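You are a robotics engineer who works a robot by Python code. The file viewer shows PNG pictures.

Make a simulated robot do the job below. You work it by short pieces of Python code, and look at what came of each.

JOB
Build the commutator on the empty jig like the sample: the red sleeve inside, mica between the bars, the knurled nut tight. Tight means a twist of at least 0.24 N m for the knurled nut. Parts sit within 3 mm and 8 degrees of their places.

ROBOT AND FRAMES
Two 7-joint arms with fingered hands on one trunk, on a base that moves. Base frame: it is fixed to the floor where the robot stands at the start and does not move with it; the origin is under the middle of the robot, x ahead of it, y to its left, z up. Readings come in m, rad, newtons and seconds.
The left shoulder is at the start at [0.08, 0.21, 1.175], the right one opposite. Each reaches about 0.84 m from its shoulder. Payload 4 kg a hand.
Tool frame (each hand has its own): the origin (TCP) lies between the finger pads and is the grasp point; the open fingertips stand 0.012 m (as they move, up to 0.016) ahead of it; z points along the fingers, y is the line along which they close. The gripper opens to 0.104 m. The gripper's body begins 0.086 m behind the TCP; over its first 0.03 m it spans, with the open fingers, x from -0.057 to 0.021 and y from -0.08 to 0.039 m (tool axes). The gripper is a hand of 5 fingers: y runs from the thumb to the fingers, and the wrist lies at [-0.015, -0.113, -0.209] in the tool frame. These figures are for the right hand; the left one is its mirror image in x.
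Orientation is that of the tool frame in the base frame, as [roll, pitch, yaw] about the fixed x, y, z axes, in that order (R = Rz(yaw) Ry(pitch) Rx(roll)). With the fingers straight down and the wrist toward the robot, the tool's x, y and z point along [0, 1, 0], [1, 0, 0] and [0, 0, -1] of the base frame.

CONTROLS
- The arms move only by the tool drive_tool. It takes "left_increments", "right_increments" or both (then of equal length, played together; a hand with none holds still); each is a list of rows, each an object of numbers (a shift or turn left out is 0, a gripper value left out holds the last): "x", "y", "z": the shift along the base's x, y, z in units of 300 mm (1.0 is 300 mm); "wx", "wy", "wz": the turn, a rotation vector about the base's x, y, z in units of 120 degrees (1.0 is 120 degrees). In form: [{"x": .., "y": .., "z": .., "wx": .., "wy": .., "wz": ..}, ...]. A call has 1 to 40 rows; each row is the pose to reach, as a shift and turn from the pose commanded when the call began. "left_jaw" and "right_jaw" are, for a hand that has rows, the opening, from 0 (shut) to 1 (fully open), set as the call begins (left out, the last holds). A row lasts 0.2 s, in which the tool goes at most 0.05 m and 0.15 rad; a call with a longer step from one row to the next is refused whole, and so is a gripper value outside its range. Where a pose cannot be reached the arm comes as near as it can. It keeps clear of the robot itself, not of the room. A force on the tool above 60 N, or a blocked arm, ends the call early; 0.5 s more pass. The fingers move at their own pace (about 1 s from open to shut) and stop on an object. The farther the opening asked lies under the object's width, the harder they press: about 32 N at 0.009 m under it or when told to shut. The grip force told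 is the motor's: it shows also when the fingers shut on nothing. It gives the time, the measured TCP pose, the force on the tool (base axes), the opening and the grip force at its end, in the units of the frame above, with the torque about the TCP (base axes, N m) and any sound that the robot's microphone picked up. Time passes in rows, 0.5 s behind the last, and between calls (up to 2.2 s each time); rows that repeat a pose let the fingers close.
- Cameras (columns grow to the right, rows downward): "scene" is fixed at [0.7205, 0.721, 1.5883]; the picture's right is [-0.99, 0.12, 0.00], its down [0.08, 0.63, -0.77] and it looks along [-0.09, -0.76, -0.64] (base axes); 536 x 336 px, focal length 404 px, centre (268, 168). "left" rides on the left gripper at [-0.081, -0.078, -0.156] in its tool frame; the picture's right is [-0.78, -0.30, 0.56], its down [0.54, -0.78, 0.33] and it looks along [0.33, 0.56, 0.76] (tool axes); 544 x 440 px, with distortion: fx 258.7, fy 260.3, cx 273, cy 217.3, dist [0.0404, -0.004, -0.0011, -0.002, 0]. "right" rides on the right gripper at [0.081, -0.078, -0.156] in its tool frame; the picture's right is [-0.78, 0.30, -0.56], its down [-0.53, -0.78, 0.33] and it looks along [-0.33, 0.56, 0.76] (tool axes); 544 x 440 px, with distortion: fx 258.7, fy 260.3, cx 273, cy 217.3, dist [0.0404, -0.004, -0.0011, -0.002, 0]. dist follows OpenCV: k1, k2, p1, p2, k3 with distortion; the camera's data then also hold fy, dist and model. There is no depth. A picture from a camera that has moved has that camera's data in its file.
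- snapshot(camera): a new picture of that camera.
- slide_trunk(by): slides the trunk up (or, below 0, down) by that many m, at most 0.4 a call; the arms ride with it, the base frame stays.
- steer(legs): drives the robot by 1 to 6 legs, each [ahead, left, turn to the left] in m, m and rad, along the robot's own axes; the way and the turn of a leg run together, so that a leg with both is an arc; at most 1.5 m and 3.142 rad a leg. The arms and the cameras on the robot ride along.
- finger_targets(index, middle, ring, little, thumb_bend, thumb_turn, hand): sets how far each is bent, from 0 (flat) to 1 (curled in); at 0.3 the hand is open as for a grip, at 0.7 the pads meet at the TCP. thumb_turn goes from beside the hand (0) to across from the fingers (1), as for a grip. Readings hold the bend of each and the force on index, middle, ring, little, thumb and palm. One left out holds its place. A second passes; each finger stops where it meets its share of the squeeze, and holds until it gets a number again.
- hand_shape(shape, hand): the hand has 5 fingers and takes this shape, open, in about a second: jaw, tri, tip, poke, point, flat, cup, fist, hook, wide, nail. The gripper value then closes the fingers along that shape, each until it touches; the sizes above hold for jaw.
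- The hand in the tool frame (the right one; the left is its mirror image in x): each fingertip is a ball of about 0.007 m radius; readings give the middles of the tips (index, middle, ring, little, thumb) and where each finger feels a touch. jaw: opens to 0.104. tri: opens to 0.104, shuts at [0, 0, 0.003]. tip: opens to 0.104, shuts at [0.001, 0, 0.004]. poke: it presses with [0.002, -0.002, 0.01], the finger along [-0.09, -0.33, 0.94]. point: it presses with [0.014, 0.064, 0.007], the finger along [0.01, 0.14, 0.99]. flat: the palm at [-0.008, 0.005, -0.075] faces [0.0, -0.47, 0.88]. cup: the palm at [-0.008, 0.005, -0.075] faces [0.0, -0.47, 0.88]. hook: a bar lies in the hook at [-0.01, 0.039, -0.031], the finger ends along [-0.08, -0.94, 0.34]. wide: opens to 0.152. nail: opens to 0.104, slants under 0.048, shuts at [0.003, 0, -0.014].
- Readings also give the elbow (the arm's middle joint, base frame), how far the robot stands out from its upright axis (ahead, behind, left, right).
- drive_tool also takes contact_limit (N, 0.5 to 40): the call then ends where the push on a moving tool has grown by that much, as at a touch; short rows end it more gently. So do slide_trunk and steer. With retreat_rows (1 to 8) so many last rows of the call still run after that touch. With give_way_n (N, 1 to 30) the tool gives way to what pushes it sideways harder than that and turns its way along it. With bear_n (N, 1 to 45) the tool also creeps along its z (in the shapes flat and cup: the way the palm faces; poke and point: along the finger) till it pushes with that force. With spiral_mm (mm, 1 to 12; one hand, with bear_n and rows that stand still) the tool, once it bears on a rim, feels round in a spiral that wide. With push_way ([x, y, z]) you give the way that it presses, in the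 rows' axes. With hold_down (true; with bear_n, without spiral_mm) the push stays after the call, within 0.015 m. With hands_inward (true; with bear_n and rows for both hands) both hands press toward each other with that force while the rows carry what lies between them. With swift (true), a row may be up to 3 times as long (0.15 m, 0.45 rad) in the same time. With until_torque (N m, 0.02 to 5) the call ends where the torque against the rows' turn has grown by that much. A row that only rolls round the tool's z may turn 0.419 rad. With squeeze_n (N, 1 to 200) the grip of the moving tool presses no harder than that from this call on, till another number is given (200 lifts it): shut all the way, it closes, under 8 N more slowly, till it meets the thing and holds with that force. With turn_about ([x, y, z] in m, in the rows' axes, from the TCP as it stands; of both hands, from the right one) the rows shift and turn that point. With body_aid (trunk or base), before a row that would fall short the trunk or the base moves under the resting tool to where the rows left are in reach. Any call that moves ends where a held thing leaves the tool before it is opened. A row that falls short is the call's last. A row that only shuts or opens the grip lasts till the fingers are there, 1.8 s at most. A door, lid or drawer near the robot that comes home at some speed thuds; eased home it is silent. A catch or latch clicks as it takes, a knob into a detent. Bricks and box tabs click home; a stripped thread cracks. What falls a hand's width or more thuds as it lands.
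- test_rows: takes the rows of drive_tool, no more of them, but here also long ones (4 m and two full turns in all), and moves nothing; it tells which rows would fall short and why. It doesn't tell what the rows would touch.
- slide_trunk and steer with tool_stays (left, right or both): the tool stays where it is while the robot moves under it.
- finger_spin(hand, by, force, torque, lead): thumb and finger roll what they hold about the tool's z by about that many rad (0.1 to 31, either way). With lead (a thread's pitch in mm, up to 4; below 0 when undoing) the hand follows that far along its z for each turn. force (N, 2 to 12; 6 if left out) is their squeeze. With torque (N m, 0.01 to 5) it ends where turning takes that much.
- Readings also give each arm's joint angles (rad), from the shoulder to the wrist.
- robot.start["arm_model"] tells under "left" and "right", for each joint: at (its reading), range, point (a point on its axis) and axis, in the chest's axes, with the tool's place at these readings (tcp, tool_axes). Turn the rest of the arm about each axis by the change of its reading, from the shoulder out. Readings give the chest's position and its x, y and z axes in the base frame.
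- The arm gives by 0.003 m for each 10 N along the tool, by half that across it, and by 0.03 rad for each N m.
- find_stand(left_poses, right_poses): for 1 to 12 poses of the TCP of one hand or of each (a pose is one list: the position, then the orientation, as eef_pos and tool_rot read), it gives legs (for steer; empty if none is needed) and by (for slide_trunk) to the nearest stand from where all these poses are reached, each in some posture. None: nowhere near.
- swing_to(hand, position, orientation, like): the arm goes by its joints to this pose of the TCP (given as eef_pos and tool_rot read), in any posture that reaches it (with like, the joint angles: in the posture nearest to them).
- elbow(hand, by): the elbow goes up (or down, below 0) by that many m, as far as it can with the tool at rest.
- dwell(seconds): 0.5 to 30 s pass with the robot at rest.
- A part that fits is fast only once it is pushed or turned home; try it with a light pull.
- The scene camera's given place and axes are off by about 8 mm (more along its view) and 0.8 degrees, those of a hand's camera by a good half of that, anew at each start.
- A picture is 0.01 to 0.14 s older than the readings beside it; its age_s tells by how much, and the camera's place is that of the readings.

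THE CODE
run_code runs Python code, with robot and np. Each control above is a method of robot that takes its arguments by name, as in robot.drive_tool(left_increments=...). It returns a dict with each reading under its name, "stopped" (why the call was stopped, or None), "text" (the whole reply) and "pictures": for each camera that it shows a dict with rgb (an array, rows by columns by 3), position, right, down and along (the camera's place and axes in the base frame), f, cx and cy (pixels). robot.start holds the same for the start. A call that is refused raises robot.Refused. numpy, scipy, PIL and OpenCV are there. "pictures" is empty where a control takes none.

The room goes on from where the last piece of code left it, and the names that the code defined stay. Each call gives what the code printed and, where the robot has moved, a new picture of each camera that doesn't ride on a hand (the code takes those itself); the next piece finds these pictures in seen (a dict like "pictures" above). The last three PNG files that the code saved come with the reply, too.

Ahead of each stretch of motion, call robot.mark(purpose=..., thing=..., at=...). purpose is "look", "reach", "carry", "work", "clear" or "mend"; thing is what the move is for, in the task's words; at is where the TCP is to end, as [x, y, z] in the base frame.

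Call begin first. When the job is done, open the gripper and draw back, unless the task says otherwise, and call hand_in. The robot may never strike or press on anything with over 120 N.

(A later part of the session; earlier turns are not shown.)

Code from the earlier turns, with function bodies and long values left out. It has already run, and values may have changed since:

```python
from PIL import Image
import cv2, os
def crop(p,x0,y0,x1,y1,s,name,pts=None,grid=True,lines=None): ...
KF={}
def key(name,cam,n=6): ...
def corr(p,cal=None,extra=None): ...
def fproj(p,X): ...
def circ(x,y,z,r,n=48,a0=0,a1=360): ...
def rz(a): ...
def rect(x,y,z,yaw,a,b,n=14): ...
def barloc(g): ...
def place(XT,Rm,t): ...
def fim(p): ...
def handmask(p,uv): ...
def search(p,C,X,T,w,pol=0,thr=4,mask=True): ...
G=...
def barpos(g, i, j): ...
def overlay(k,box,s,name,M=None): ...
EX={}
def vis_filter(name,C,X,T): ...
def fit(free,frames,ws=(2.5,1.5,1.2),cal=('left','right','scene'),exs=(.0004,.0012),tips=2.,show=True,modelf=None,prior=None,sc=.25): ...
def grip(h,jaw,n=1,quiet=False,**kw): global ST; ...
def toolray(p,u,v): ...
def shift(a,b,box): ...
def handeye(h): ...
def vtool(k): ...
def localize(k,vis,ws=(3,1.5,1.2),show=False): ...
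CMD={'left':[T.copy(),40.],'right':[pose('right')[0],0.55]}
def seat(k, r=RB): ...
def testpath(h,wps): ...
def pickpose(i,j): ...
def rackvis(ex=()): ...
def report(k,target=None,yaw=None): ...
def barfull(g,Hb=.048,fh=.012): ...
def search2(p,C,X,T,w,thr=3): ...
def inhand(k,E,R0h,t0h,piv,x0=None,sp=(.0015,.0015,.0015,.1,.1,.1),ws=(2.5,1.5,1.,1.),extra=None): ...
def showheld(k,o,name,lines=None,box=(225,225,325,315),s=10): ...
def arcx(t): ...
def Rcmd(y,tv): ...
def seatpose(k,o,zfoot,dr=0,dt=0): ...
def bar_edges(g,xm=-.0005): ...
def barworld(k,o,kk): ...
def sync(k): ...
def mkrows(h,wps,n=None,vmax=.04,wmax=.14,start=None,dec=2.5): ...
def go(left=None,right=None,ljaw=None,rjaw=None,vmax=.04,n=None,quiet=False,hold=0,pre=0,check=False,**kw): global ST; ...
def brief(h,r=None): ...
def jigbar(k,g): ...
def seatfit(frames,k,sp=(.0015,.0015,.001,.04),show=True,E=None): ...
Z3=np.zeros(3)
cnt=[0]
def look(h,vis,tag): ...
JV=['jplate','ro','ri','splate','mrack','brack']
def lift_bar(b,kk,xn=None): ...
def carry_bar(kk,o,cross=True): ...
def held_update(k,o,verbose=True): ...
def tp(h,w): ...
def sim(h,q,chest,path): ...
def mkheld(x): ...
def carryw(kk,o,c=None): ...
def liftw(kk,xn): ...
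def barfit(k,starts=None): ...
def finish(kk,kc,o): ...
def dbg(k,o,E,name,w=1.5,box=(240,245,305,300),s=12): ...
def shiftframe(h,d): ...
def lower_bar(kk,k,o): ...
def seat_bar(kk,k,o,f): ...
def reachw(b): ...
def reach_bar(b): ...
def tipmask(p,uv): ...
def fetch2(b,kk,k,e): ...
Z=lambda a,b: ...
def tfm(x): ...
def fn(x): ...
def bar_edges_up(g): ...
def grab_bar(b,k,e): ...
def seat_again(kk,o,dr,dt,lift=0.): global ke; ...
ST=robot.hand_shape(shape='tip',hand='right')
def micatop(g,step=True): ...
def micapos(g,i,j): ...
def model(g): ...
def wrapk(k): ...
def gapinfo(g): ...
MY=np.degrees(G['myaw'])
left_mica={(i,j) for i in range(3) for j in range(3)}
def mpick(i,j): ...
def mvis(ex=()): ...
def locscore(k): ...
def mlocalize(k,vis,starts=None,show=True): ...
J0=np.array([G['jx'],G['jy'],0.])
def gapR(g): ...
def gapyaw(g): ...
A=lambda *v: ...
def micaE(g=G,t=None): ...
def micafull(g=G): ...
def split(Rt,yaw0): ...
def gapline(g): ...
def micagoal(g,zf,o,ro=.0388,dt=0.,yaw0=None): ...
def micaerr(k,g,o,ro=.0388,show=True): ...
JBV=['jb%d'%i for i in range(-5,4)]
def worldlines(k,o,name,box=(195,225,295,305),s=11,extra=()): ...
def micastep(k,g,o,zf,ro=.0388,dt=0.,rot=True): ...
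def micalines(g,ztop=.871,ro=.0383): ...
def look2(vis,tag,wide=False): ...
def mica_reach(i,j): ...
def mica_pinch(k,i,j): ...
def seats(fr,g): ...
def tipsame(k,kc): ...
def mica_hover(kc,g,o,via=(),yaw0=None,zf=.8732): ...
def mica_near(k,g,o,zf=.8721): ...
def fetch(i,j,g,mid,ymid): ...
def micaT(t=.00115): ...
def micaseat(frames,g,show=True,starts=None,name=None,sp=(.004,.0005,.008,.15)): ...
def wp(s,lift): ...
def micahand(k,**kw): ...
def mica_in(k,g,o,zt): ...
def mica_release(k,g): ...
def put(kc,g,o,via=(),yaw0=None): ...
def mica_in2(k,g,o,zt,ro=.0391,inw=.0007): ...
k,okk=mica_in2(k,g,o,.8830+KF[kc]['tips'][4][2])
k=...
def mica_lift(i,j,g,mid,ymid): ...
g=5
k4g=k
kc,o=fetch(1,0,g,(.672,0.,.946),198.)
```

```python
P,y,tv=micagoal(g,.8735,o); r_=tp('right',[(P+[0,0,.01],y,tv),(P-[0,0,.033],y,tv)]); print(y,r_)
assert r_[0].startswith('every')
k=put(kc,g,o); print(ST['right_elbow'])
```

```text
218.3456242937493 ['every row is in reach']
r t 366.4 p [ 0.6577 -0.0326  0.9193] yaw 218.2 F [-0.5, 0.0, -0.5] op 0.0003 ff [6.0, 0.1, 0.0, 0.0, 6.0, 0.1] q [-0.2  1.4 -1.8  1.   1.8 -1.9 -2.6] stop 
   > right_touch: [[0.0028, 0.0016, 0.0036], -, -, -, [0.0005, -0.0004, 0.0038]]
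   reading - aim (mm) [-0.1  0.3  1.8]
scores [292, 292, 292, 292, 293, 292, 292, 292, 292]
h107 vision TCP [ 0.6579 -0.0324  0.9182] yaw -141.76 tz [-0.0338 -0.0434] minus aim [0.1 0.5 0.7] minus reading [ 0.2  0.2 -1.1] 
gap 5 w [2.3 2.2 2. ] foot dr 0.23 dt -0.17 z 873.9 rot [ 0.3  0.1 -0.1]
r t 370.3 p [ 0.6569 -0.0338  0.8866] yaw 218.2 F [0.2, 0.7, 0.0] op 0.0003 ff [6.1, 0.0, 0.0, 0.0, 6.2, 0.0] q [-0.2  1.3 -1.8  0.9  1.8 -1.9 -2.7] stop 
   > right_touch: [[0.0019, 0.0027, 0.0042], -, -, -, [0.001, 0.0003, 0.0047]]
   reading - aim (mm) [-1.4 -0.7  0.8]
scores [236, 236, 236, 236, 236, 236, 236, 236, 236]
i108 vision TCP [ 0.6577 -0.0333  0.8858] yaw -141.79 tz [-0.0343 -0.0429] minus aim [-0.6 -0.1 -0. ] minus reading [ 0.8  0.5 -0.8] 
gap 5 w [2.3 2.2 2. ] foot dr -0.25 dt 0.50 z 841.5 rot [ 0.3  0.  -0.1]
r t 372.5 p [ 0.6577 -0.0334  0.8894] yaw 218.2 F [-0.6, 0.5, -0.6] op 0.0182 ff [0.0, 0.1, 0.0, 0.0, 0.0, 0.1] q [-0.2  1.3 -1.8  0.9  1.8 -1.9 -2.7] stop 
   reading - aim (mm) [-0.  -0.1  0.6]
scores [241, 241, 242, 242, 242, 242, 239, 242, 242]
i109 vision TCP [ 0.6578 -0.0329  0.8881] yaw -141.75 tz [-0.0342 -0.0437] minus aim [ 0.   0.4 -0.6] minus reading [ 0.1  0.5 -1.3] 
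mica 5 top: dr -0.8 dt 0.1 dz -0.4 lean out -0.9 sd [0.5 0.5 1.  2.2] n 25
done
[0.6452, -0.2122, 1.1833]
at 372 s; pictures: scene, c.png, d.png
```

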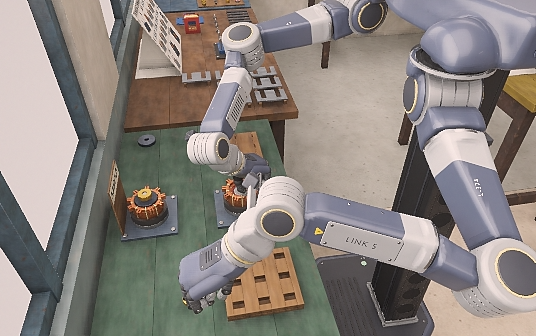

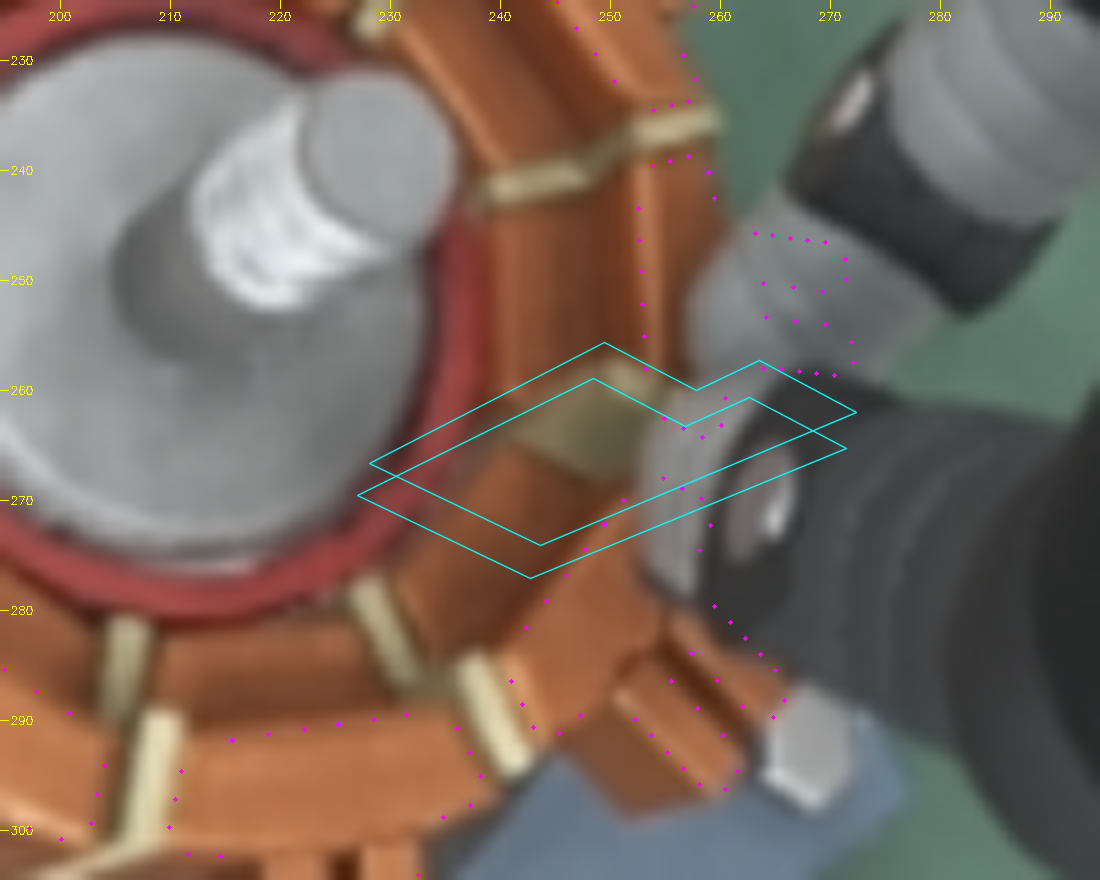

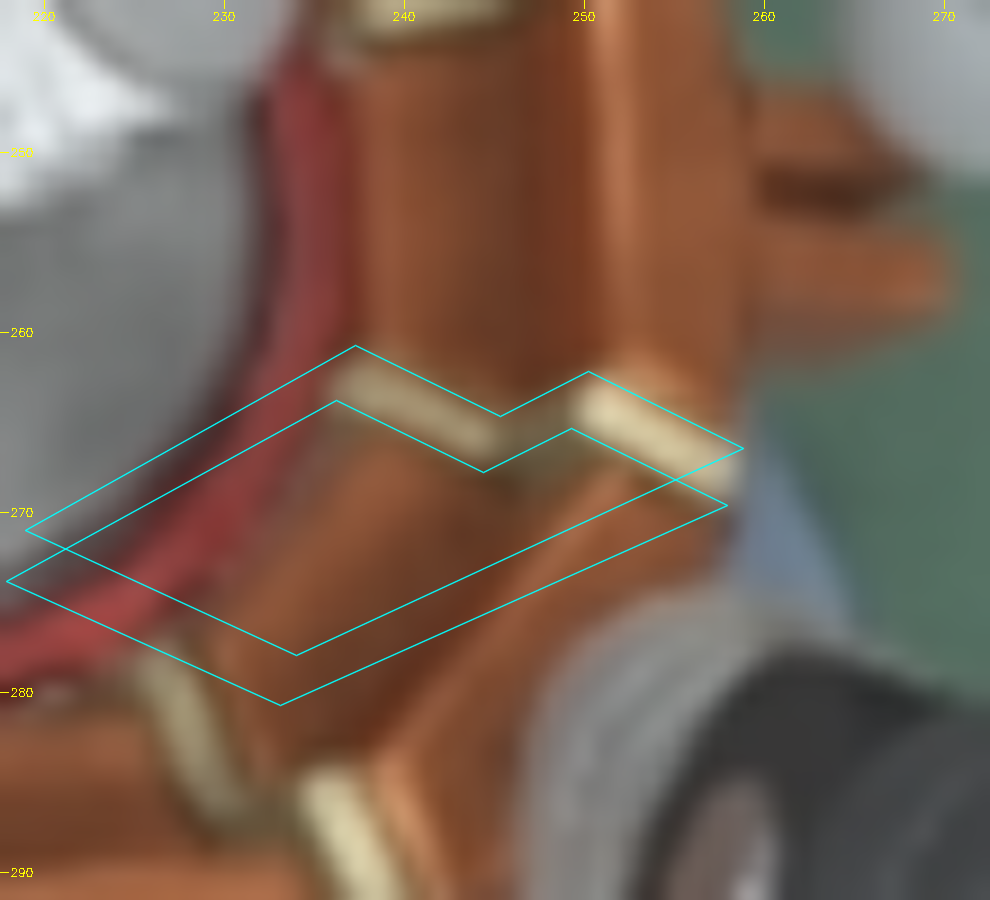

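```python
for gg in range(-3,6):
    micaseat(['c106','i109','h107']+(['c100','c94','i104'] if gg<3 else []) if gg!=5 else ['i109'],gg,starts=[A(0,0,0,0),A(.001,0,0,0),A(-.001,0,0,0),A(-.002,0,.003,-.05)])
crop(KF['i109'],130,170,300,330,6,'/tmp/a.png')
# where is the ring seen
D=A(G['dx'],G['dy'],G['dz']); L=[]
for n,p in KF.items():
    C=corr(p,extra=EX.get(n)); 
    if (D-C['position'])@C['along']<.05: continue
    uv=fproj(C,D)[0]; h_,w_=p['rgb'].shape[:2]
    if 15<uv[0]<w_-15 and 15<uv[1]<h_-15 and (p['cam']=='scene' or not handmask(p,uv[None])[0]): L.append((round(float(np.linalg.norm(D-C['position'])),3),n,np.round(uv)))
print(sorted(L,key=lambda t:t[0])[:14])
S=A(G['sx'],G['sy'],.88); L2=[]
for n,p in KF.items():
    C=corr(p,extra=EX.get(n)); 
    if (S-C['position'])@C['along']<.05: continue
    uv=fproj(C,S)[0]; h_,w_=p['rgb'].shape[:2]
    if 25<uv[0]<w_-25 and 25<uv[1]<h_-25 and (p['cam']=='scene' or not handmask(p,uv[None])[0]): L2.append((round(float(np.linalg.norm(S-C['position'])),3),n,np.round(uv)))
print(sorted(L2,key=lambda t:t[0])[:14])
```

```text
mica -3 top: dr 0.4 dt 0.3 dz 0.1 lean out -1.3 sd [0.2 0.  0.3 1.9] n 133
mica -2 top: dr -0.8 dt 0.0 dz -0.3 lean out 0.4 sd [0.1 0.1 0.3 1.2] n 139
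mica -1 top: dr 0.4 dt -0.1 dz 0.1 lean out -3.9 sd [0.1 0.1 0.3 0.9] n 122
mica 0 top: dr -0.5 dt -0.2 dz 0.2 lean out -3.1 sd [0.1 0.1 0.2 0.7] n 132
mica 1 top: dr -0.8 dt 0.3 dz 0.0 lean out -2.6 sd [0.1 0.  0.2 0.6] n 122
mica 2 top: dr -0.1 dt 0.4 dz -0.2 lean out -2.5 sd [0.1 0.  0.2 0.7] n 129
mica 3 top: dr 0.4 dt -0.0 dz 1.6 lean out -3.6 sd [0.2 0.3 1.  1. ] n 62
mica 4 top: dr -0.1 dt -0.0 dz -0.1 lean out -1.4 sd [0.1 0.3 0.7 1.1] n 69
mica 5 top: dr -0.8 dt 0.1 dz -0.4 lean out -0.9 sd [0.5 0.5 1.  2.2] n 25
[(0.39, 'q99', array([333., 142.])), (0.435, 'q105', array([338., 118.])), (0.456, 'q88', array([362., 141.])), (0.476, 'g55', array([386., 161.])), (0.477, 'q54', array([388., 162.])), (0.481, 'q83', array([344.,  98.])), (0.481, 'h107', array([196., 185.])), (0.498, 'q73', array([368., 121.])), (0.514, 'c68', array([411., 392.])), (0.52, 'q61', array([387., 141.])), (0.557, 'e51', array([251.,  39.])), (0.558, 'd48', array([254.,  42.])), (0.558, 'e49', array([254.,  41.])), (0.559, 'e50', array([254.,  42.]))]
[(0.192, 'L8', array([294.,  82.])), (0.193, 'L9', array([294.,  83.])), (0.21, 'L4', array([303.,  44.])), (0.21, 'L5', array([303.,  45.])), (0.211, 'L6', array([304.,  45.])), (0.215, 'L7', array([324., 125.])), (0.244, 'v11', array([505.,  47.])), (0.296, 'd4', array([301.,  28.])), (0.302, 'c3', array([308.,  45.])), (0.326, 'L3', array([337., 114.])), (0.337, 'v52', array([304., 115.])), (0.345, 'h90', array([401., 381.])), (0.355, 'h63', array([202.,  40.])), (0.355, 'h64', array([201.,  39.]))]
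at 372 s; pictures: a.png
```

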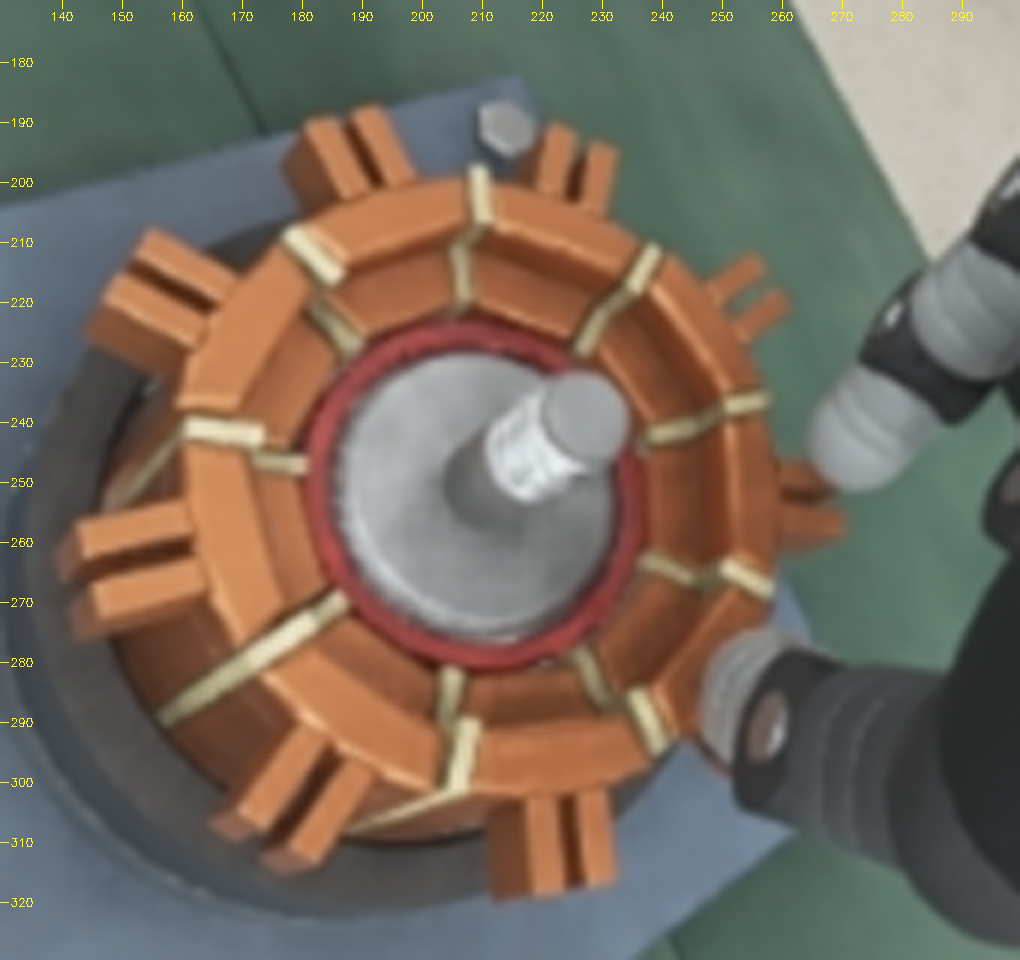

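```python
def tile(items,name,s=8,half=32):
    ims=[]
    for n,X in items:
        p=KF[n]; u,v=fproj(corr(p,extra=EX.get(n)),X)[0].astype(int); im=np.pad(p['rgb'],((half,half),(half,half),(0,0)))[v:v+2*half,u:u+2*half]
        im=np.clip(255*(im/255.)**.7,0,255).astype(np.uint8); ims.append(cv2.resize(im,None,fx=s,fy=s,interpolation=cv2.INTER_CUBIC))
    while len(ims)%2: ims.append(ims[0]*0)
    Image.fromarray(np.vstack([np.hstack(ims[i:i+2]) for i in range(0,len(ims),2)])).save(name)
tile([('q99',D),('q105',D),('h107',D),('c68',D)],'/tmp/a.png')
tile([('L8',S),('L4',S),('L7',S),('v11',S)],'/tmp/b.png',s=5,half=55)
Np=A(G['nx'],G['ny'],G['nz']); L3_=[]
for n,p in KF.items():
    C=corr(p,extra=EX.get(n)); 
    if (Np-C['position'])@C['along']<.05: continue
    uv=fproj(C,Np)[0]; h_,w_=p['rgb'].shape[:2]
    if 15<uv[0]<w_-15 and 15<uv[1]<h_-15 and (p['cam']=='scene' or not handmask(p,uv[None])[0]): L3_.append((round(float(np.linalg.norm(Np-C['position'])),3),n))
L3_.sort(); print(L3_[:12])
tile([(L3_[i][1],Np) for i in (0,3,6,9)],'/tmp/c.png')
```

```text
[(0.274, 'p17'), (0.306, 'L4'), (0.306, 'L5'), (0.307, 'L6'), (0.311, 'p27'), (0.328, 'm35'), (0.34, 'c14'), (0.342, 'h18'), (0.35, 'h85'), (0.352, 'h13'), (0.356, 'p45'), (0.368, 'm33')]
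at 372 s; pictures: a.png, b.png, c.png
```

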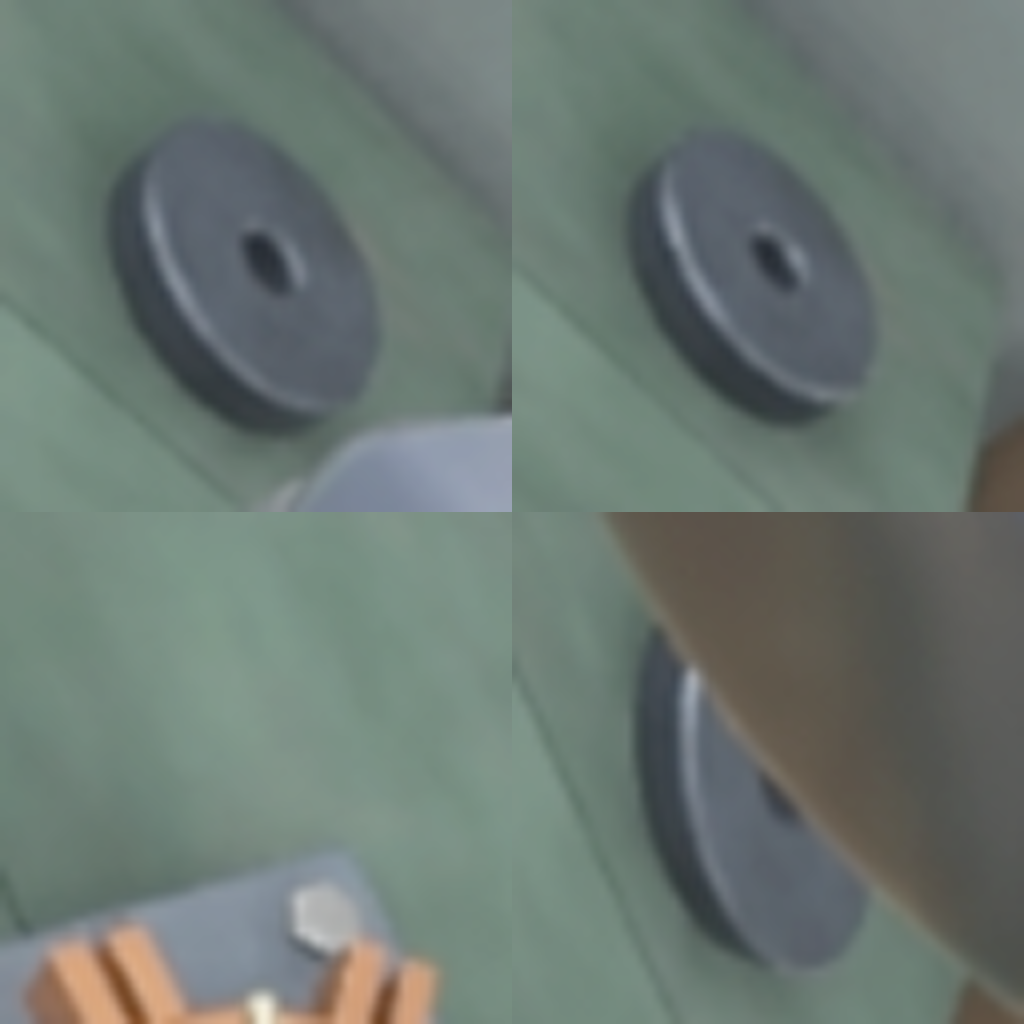

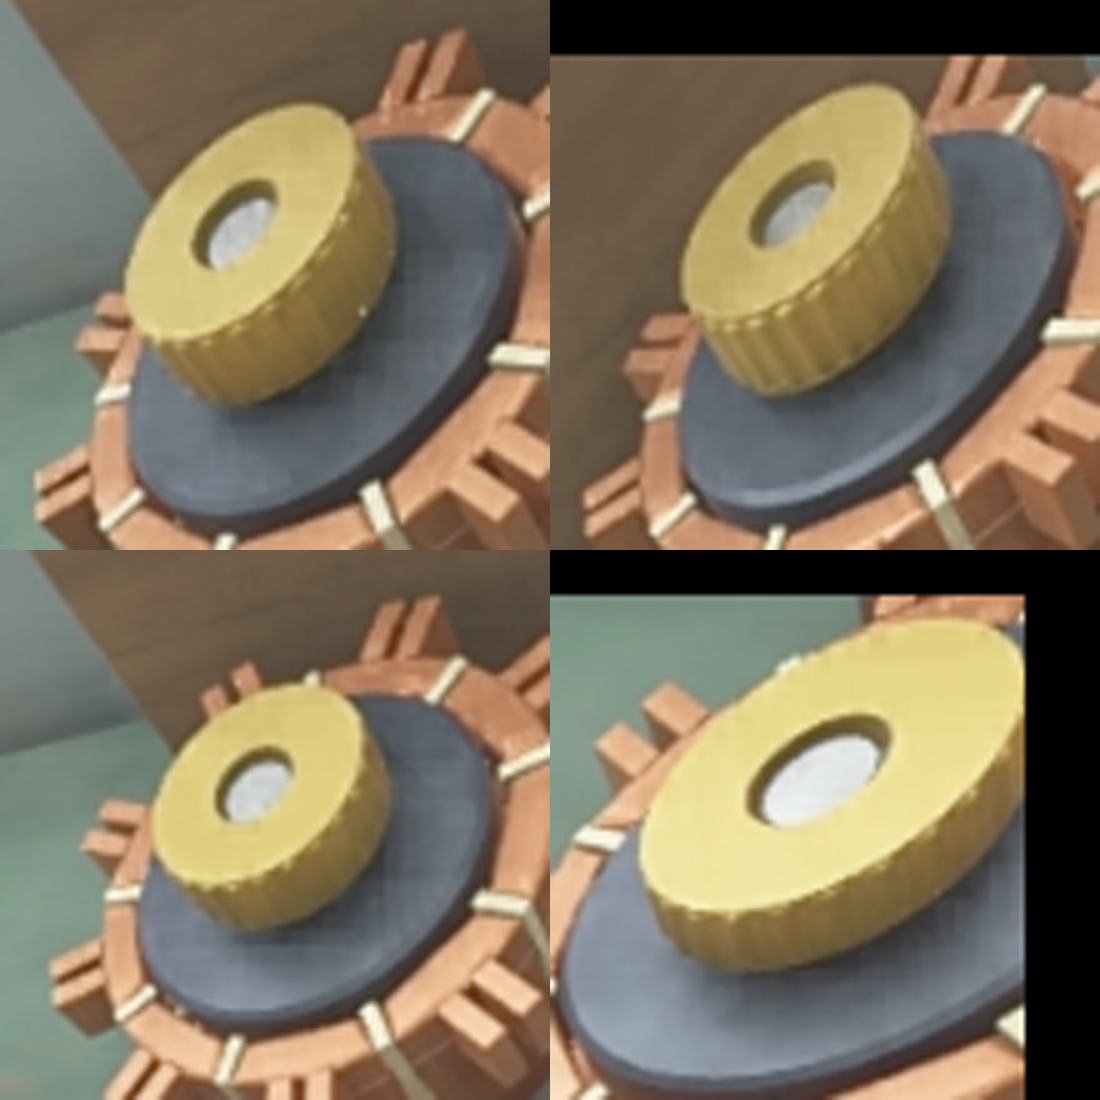

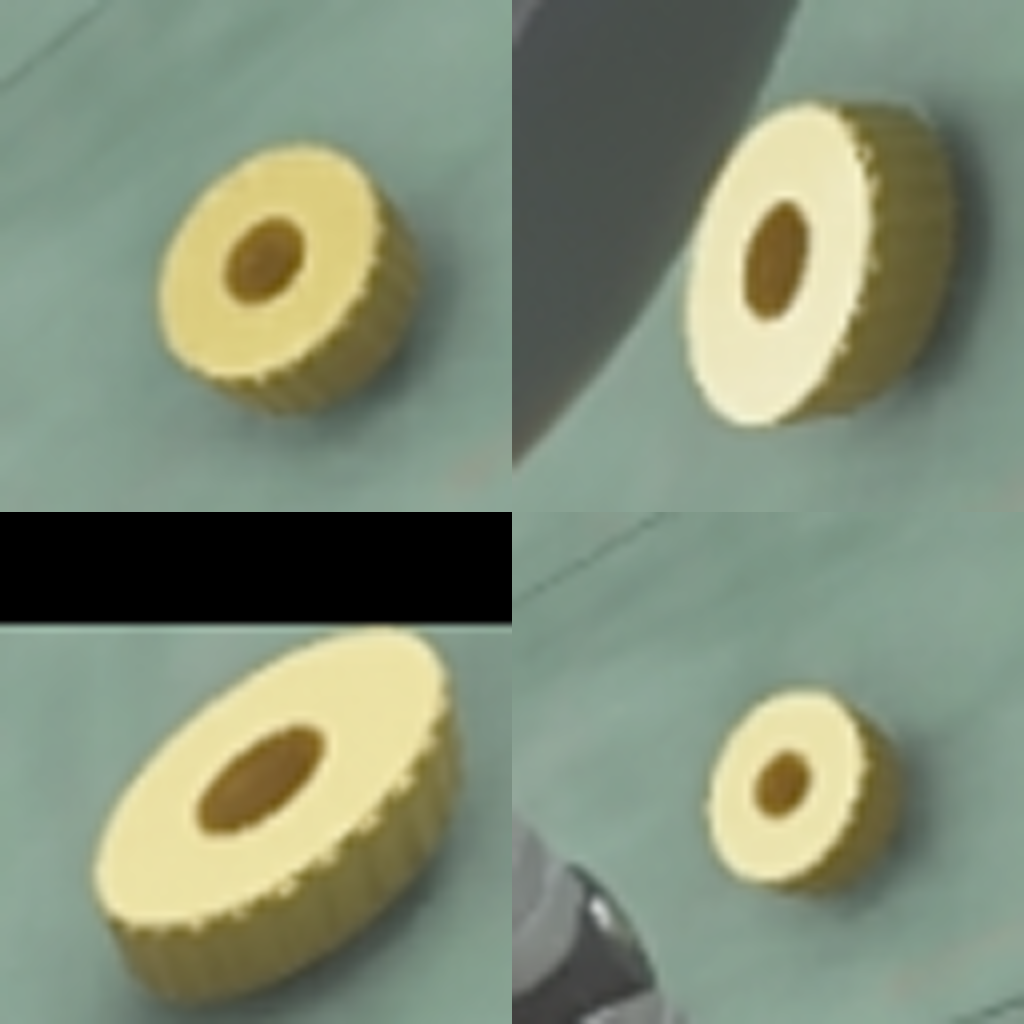

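```python
for n,nm in (('q99','/tmp/a.png'),('c56','/tmp/b.png')):
    C=corr(KF[n],extra=EX.get(n))
    ls=[fproj(C,np.c_[np.full(30,x),np.linspace(-.55,-.1,30),np.full(30,.8)]) for x in (1.0,1.02,1.04)]
    crop(KF[n],150,0,500,260,3,nm,lines=ls)
p=seen['scene'] if 'scene' in seen else None
ps=key('s_now','scene'); C=corr(ps)
ls=[fproj(C,np.c_[np.full(30,x),np.linspace(-.55,.3,30),np.full(30,.8)]) for x in (1.0,1.02,1.04)]
crop(ps,40,40,260,260,5,'/tmp/c.png',lines=ls)
```

```text
at 372 s; pictures: a.png, b.png, c.png
```

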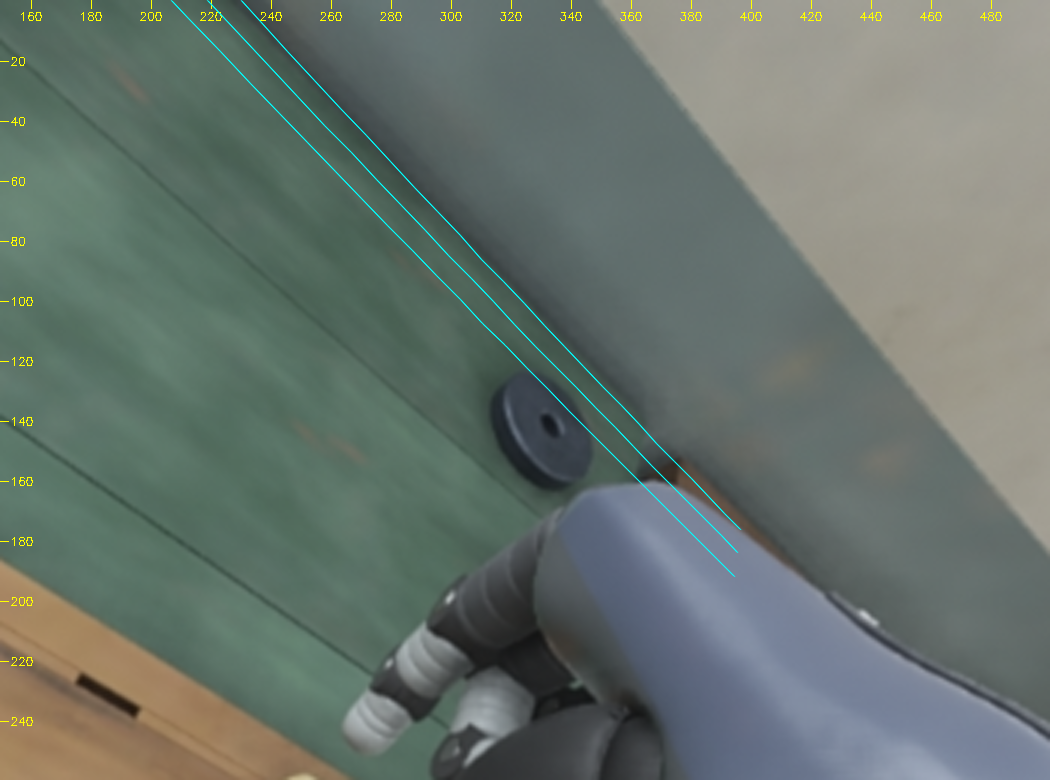

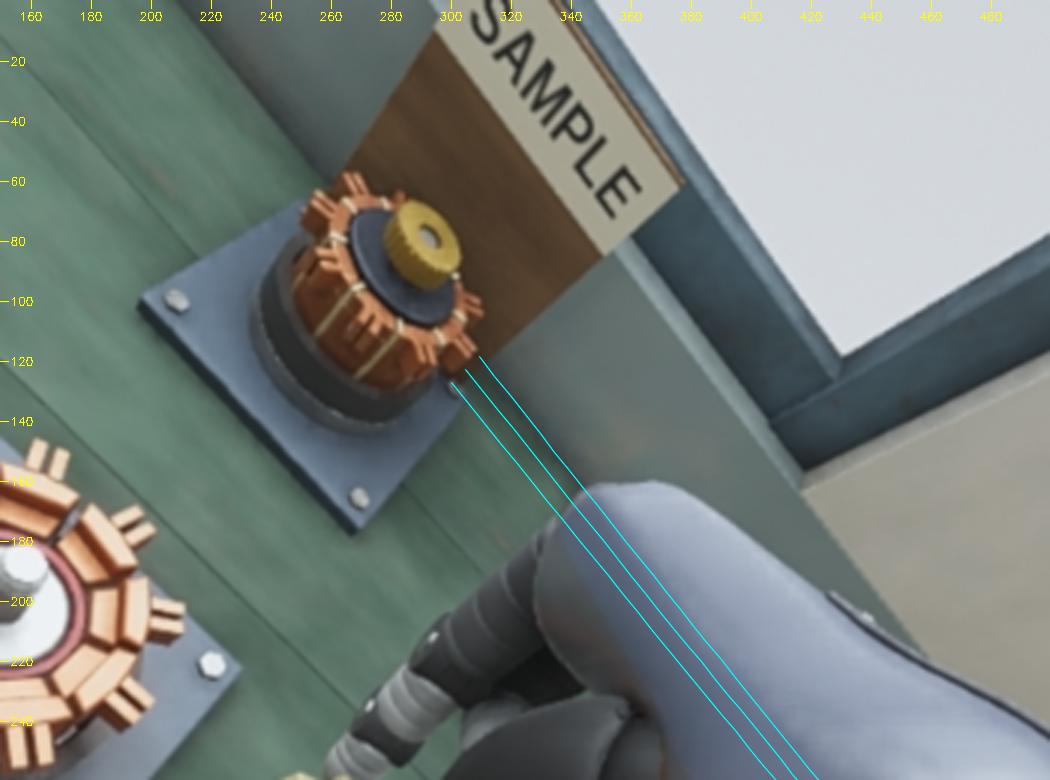

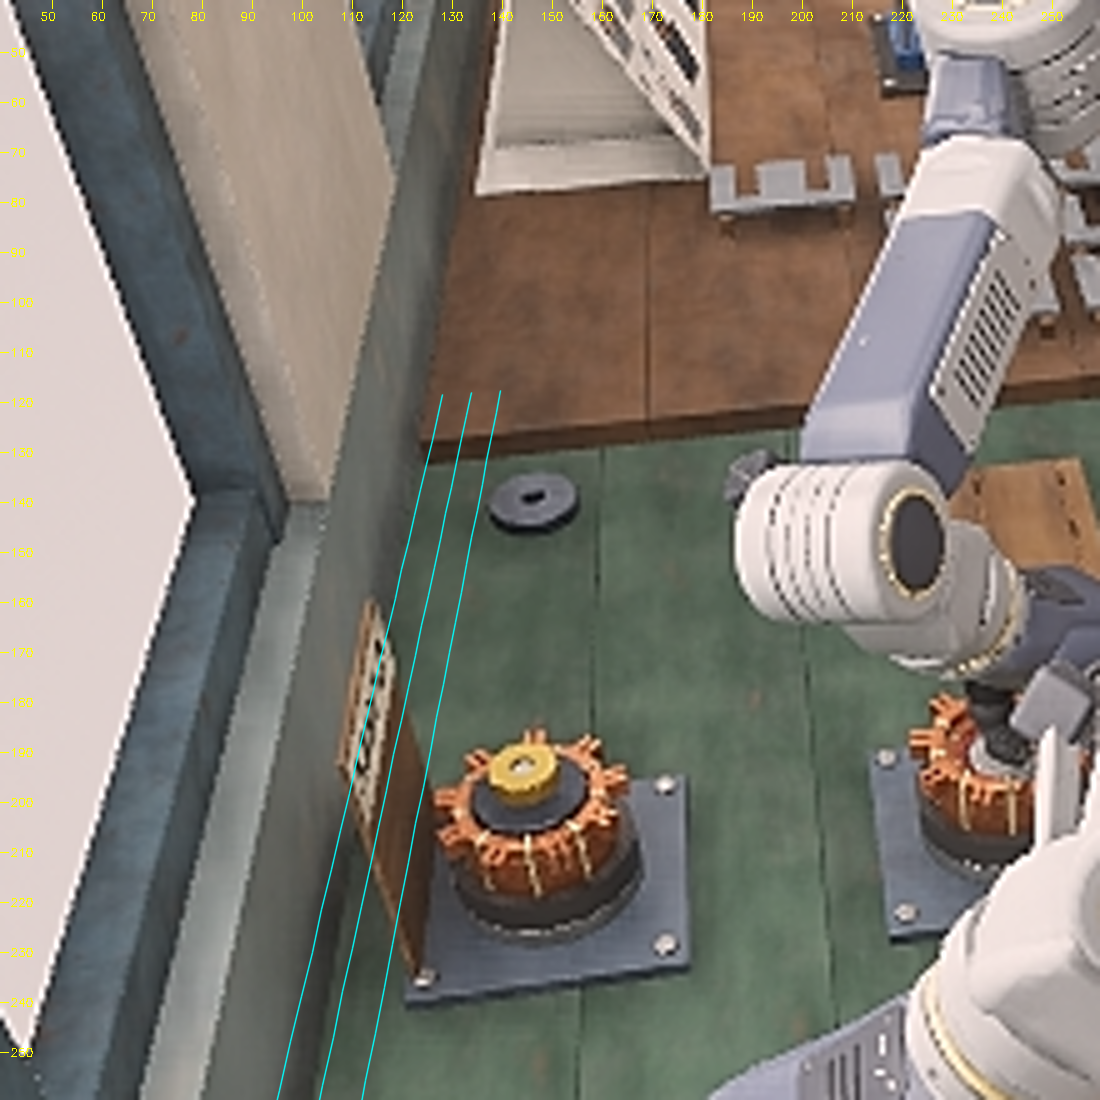

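```python
def ringlines(x,y,zt,r,th,c,rh):
    cl=lambda X:np.vstack([X,X[:1]])
    return [cl(circ(x,y,zt,r-c,60)[0]),cl(circ(x,y,zt-c,r,60)[0]),cl(circ(x,y,zt-th+c,r,60)[0]),cl(circ(x,y,zt,rh,30)[0])]
def tile2(items,name,s=8,half=32):
    ims=[]
    for n,X,ls in items:
        p=KF[n]; C=corr(p,extra=EX.get(n)); u,v=fproj(C,X)[0].astype(int); im=np.pad(p['rgb'],((half,half),(half,half),(0,0)))[v:v+2*half,u:u+2*half]
        im=np.clip(255*(im/255.)**.7,0,255).astype(np.uint8); im=cv2.resize(im,None,fx=s,fy=s,interpolation=cv2.INTER_CUBIC).copy()
        for l in ls:
            q=(fproj(C,l)-[u-half,v-half]+.5)*s-.5
            for a in q: cv2.circle(im,(int(round(a[0])),int(round(a[1]))),1,(255,0,255),-1)
        ims.append(im)
    while len(ims)%2: ims.append(ims[0]*0)
    Image.fromarray(np.vstack([np.hstack(ims[i:i+2]) for i in range(0,len(ims),2)])).save(name)
ls=ringlines(G['sx'],G['sy'],.8755,.0292,.0065,.0012,.006)
ln=[circ(G['sx'],G['sy'],.8905,.0167,60)[0],circ(G['sx'],G['sy'],.8755,.0167,60)[0]]
tile2([(n,S,ls[:3]+ln) for n in ('L8','L4','L7','v11')],'/tmp/b.png',s=5,half=55)
ls=ringlines(G['dx'],G['dy'],.8125,.0292,.0125,.0012,.007)
tile2([(n,D,ls) for n in ('q99','q105','q88','q83')],'/tmp/a.png',s=10,half=26)
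```

```text
at 372 s; pictures: b.png, a.png
```

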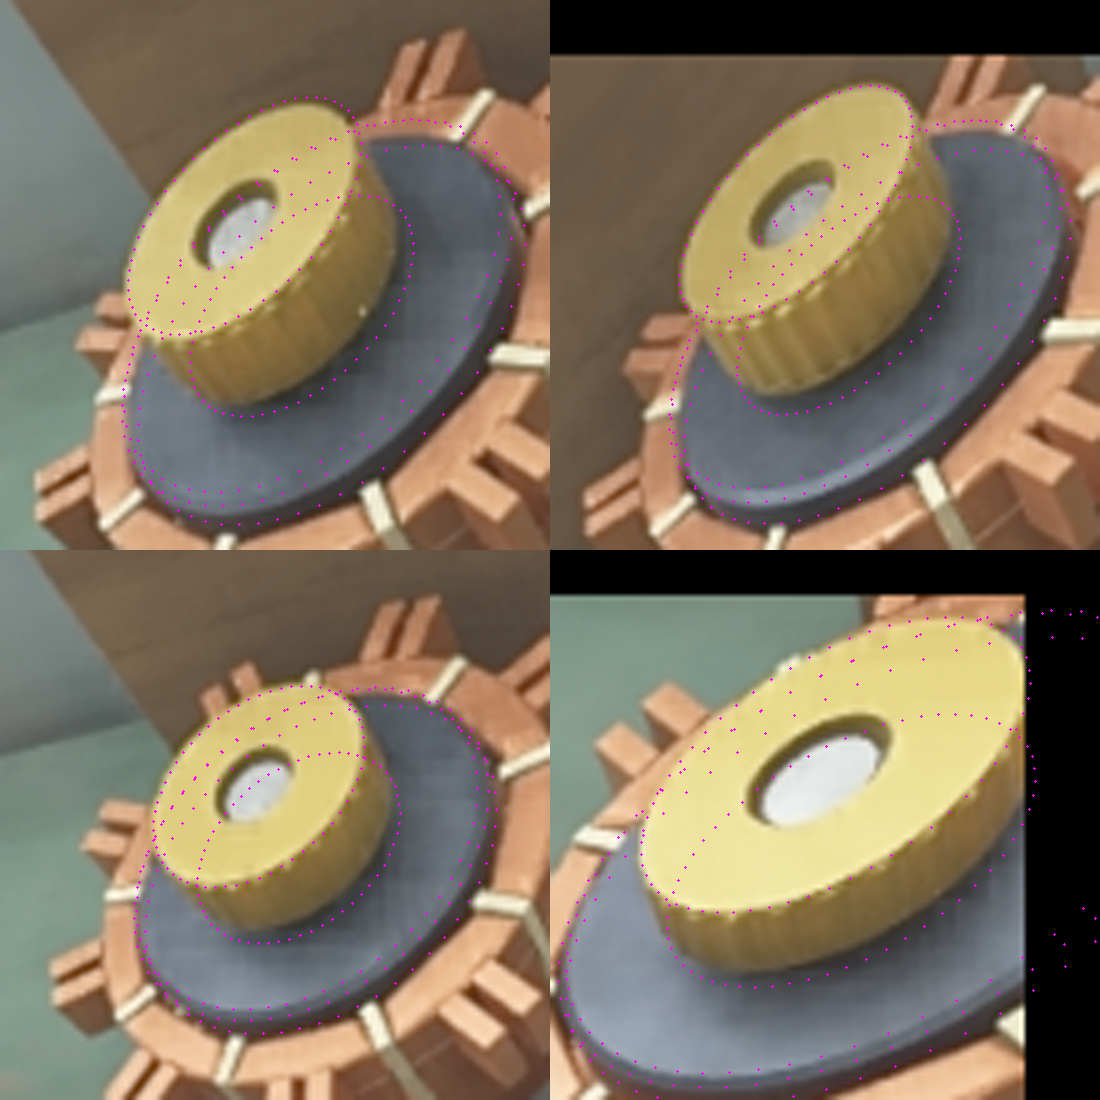

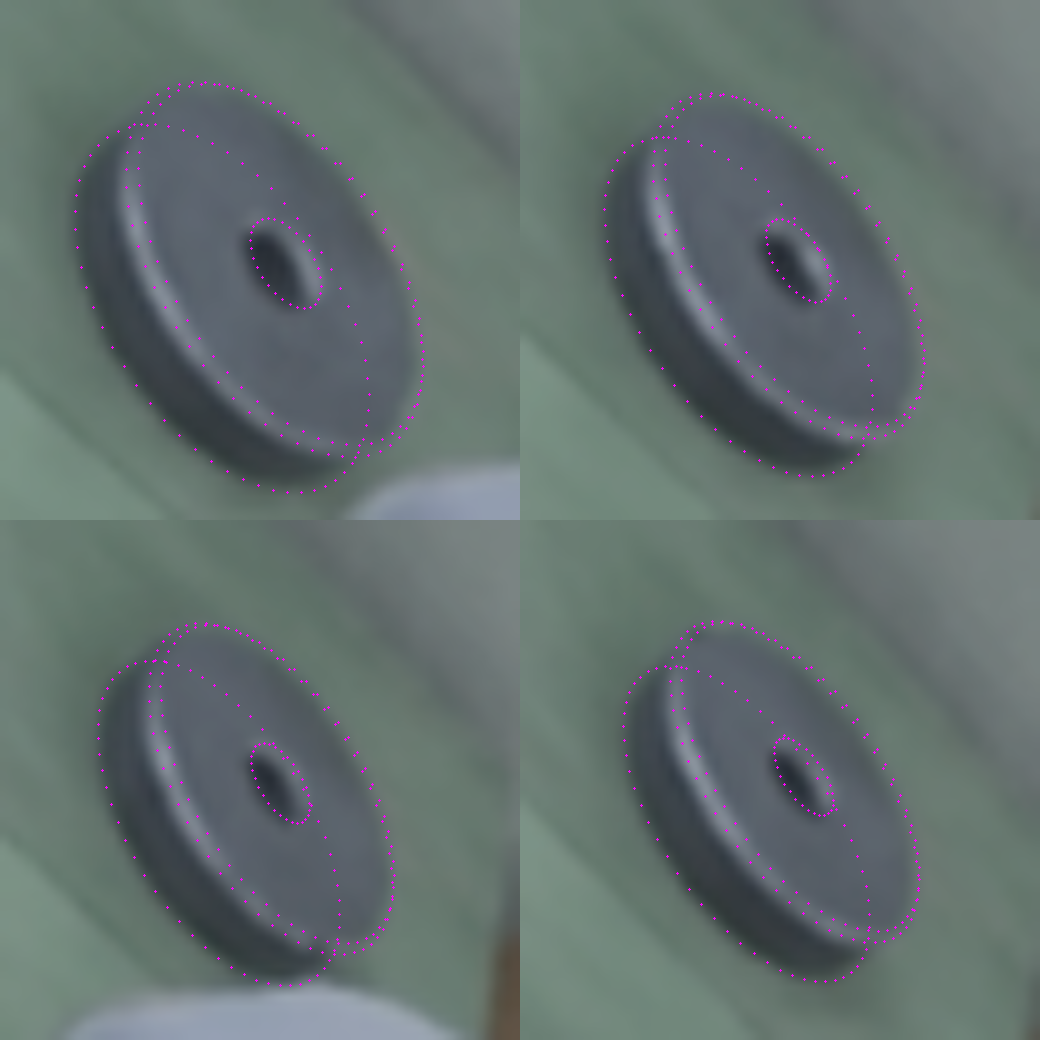

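```python
for n in ('L4','L5','L6','L7','L8','L9'): print(n,np.round(KF[n]['tips']*1000,1).tolist())
p0,y0,t0=CMD['right']; Dp=A(G['dx'],G['dy'],.8145); hv=Dp+[-.028,.004,.055]
robot.mark(purpose='reach',thing='clamp ring',at=list(map(float,Dp)))
W=[(A(p0[0],p0[1],.91),y0,t0,.014),(A(.68,-.08,.935),y0-45,t0*.5,.04),(A(.76,-.22,.935),85.,Z3,.04),(A(.87,-.35,.905),20.,Z3,.04),(hv,0.,Z3,.04)]
print(len(mkrows('right',W)),tp('right',W+[(Dp,0.)]))
go(right=W,rjaw=.6,check=True)
ST=robot.hand_shape(shape='tri',hand='right'); brief('right'); print(ST['right_fingertips'])
cnt[0]+=1; k='r%d'%cnt[0]; key(k,'right'); Image.fromarray(cv2.resize(KF[k]['rgb'],None,fx=2,fy=2,interpolation=cv2.INTER_CUBIC)).save('/tmp/a.png')
ls=ringlines(G['dx'],G['dy'],.812,.0287,.012,.0012,.007)
tile2([(k,D,ls)],'/tmp/b.png',s=7,half=42)
```

```text
L4 [[-8.4, 41.5, 4.1], [8.7, 41.9, 3.7], [25.5, -6.9, -54.6], [35.9, -8.5, -62.0], [0.0, -43.5, 2.4]]
L5 [[-7.6, 2.2, 2.8], [7.8, 3.1, 2.3], [25.3, -6.9, -56.5], [35.5, -7.8, -63.0], [-0.4, -6.3, 2.3]]
L6 [[-7.6, 2.2, 2.8], [7.8, 3.1, 2.3], [25.3, -6.9, -56.5], [35.5, -7.8, -63.0], [-0.4, -6.3, 2.3]]
L7 [[-8.3, 42.5, 4.6], [9.4, 43.2, 3.5], [25.3, -6.9, -56.5], [36.0, -7.7, -61.2], [-0.5, -43.6, 3.2]]
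L8 [[-8.3, 42.5, 4.6], [9.4, 43.2, 3.5], [25.3, -6.9, -56.5], [36.0, -7.7, -61.2], [-0.5, -43.6, 3.2]]
L9 [[-8.4, 23.9, 4.8], [9.0, 25.2, 4.9], [24.7, -7.1, -60.9], [35.6, -7.3, -67.5], [-0.1, -29.5, 2.8]]
38 ['every row is in reach']
r t 381.0 p [ 0.9344 -0.3948  0.8715] yaw 0.0 F [-0.5, -0.3, -0.2] op 0.0641 ff [0.0, 0.0, 0.0, 0.0, 0.1, 0.0] q [ 0.8  1.4 -1.9  0.9  1.5 -0.5  0.3] stop 
   reading - aim (mm) [ 0.5 -1.5  2. ]
r t 381.9 p [ 0.9344 -0.3949  0.8715] yaw 0.0 F [-0.6, 0.1, 0.1] op 0.0929 ff [0.0, 0.1, 0.0, 0.0, 0.0, 0.2] q [ 0.8  1.4 -1.9  0.9  1.5 -0.5  0.3] stop 
[[0.0082, 0.0584, 0.0032], [-0.0093, 0.0513, 0.0039], [-0.0248, -0.007, -0.0554], [-0.0362, -0.0085, -0.062], [0.0007, -0.0593, 0.002]]
at 383 s; pictures: scene, a.png, b.png
```

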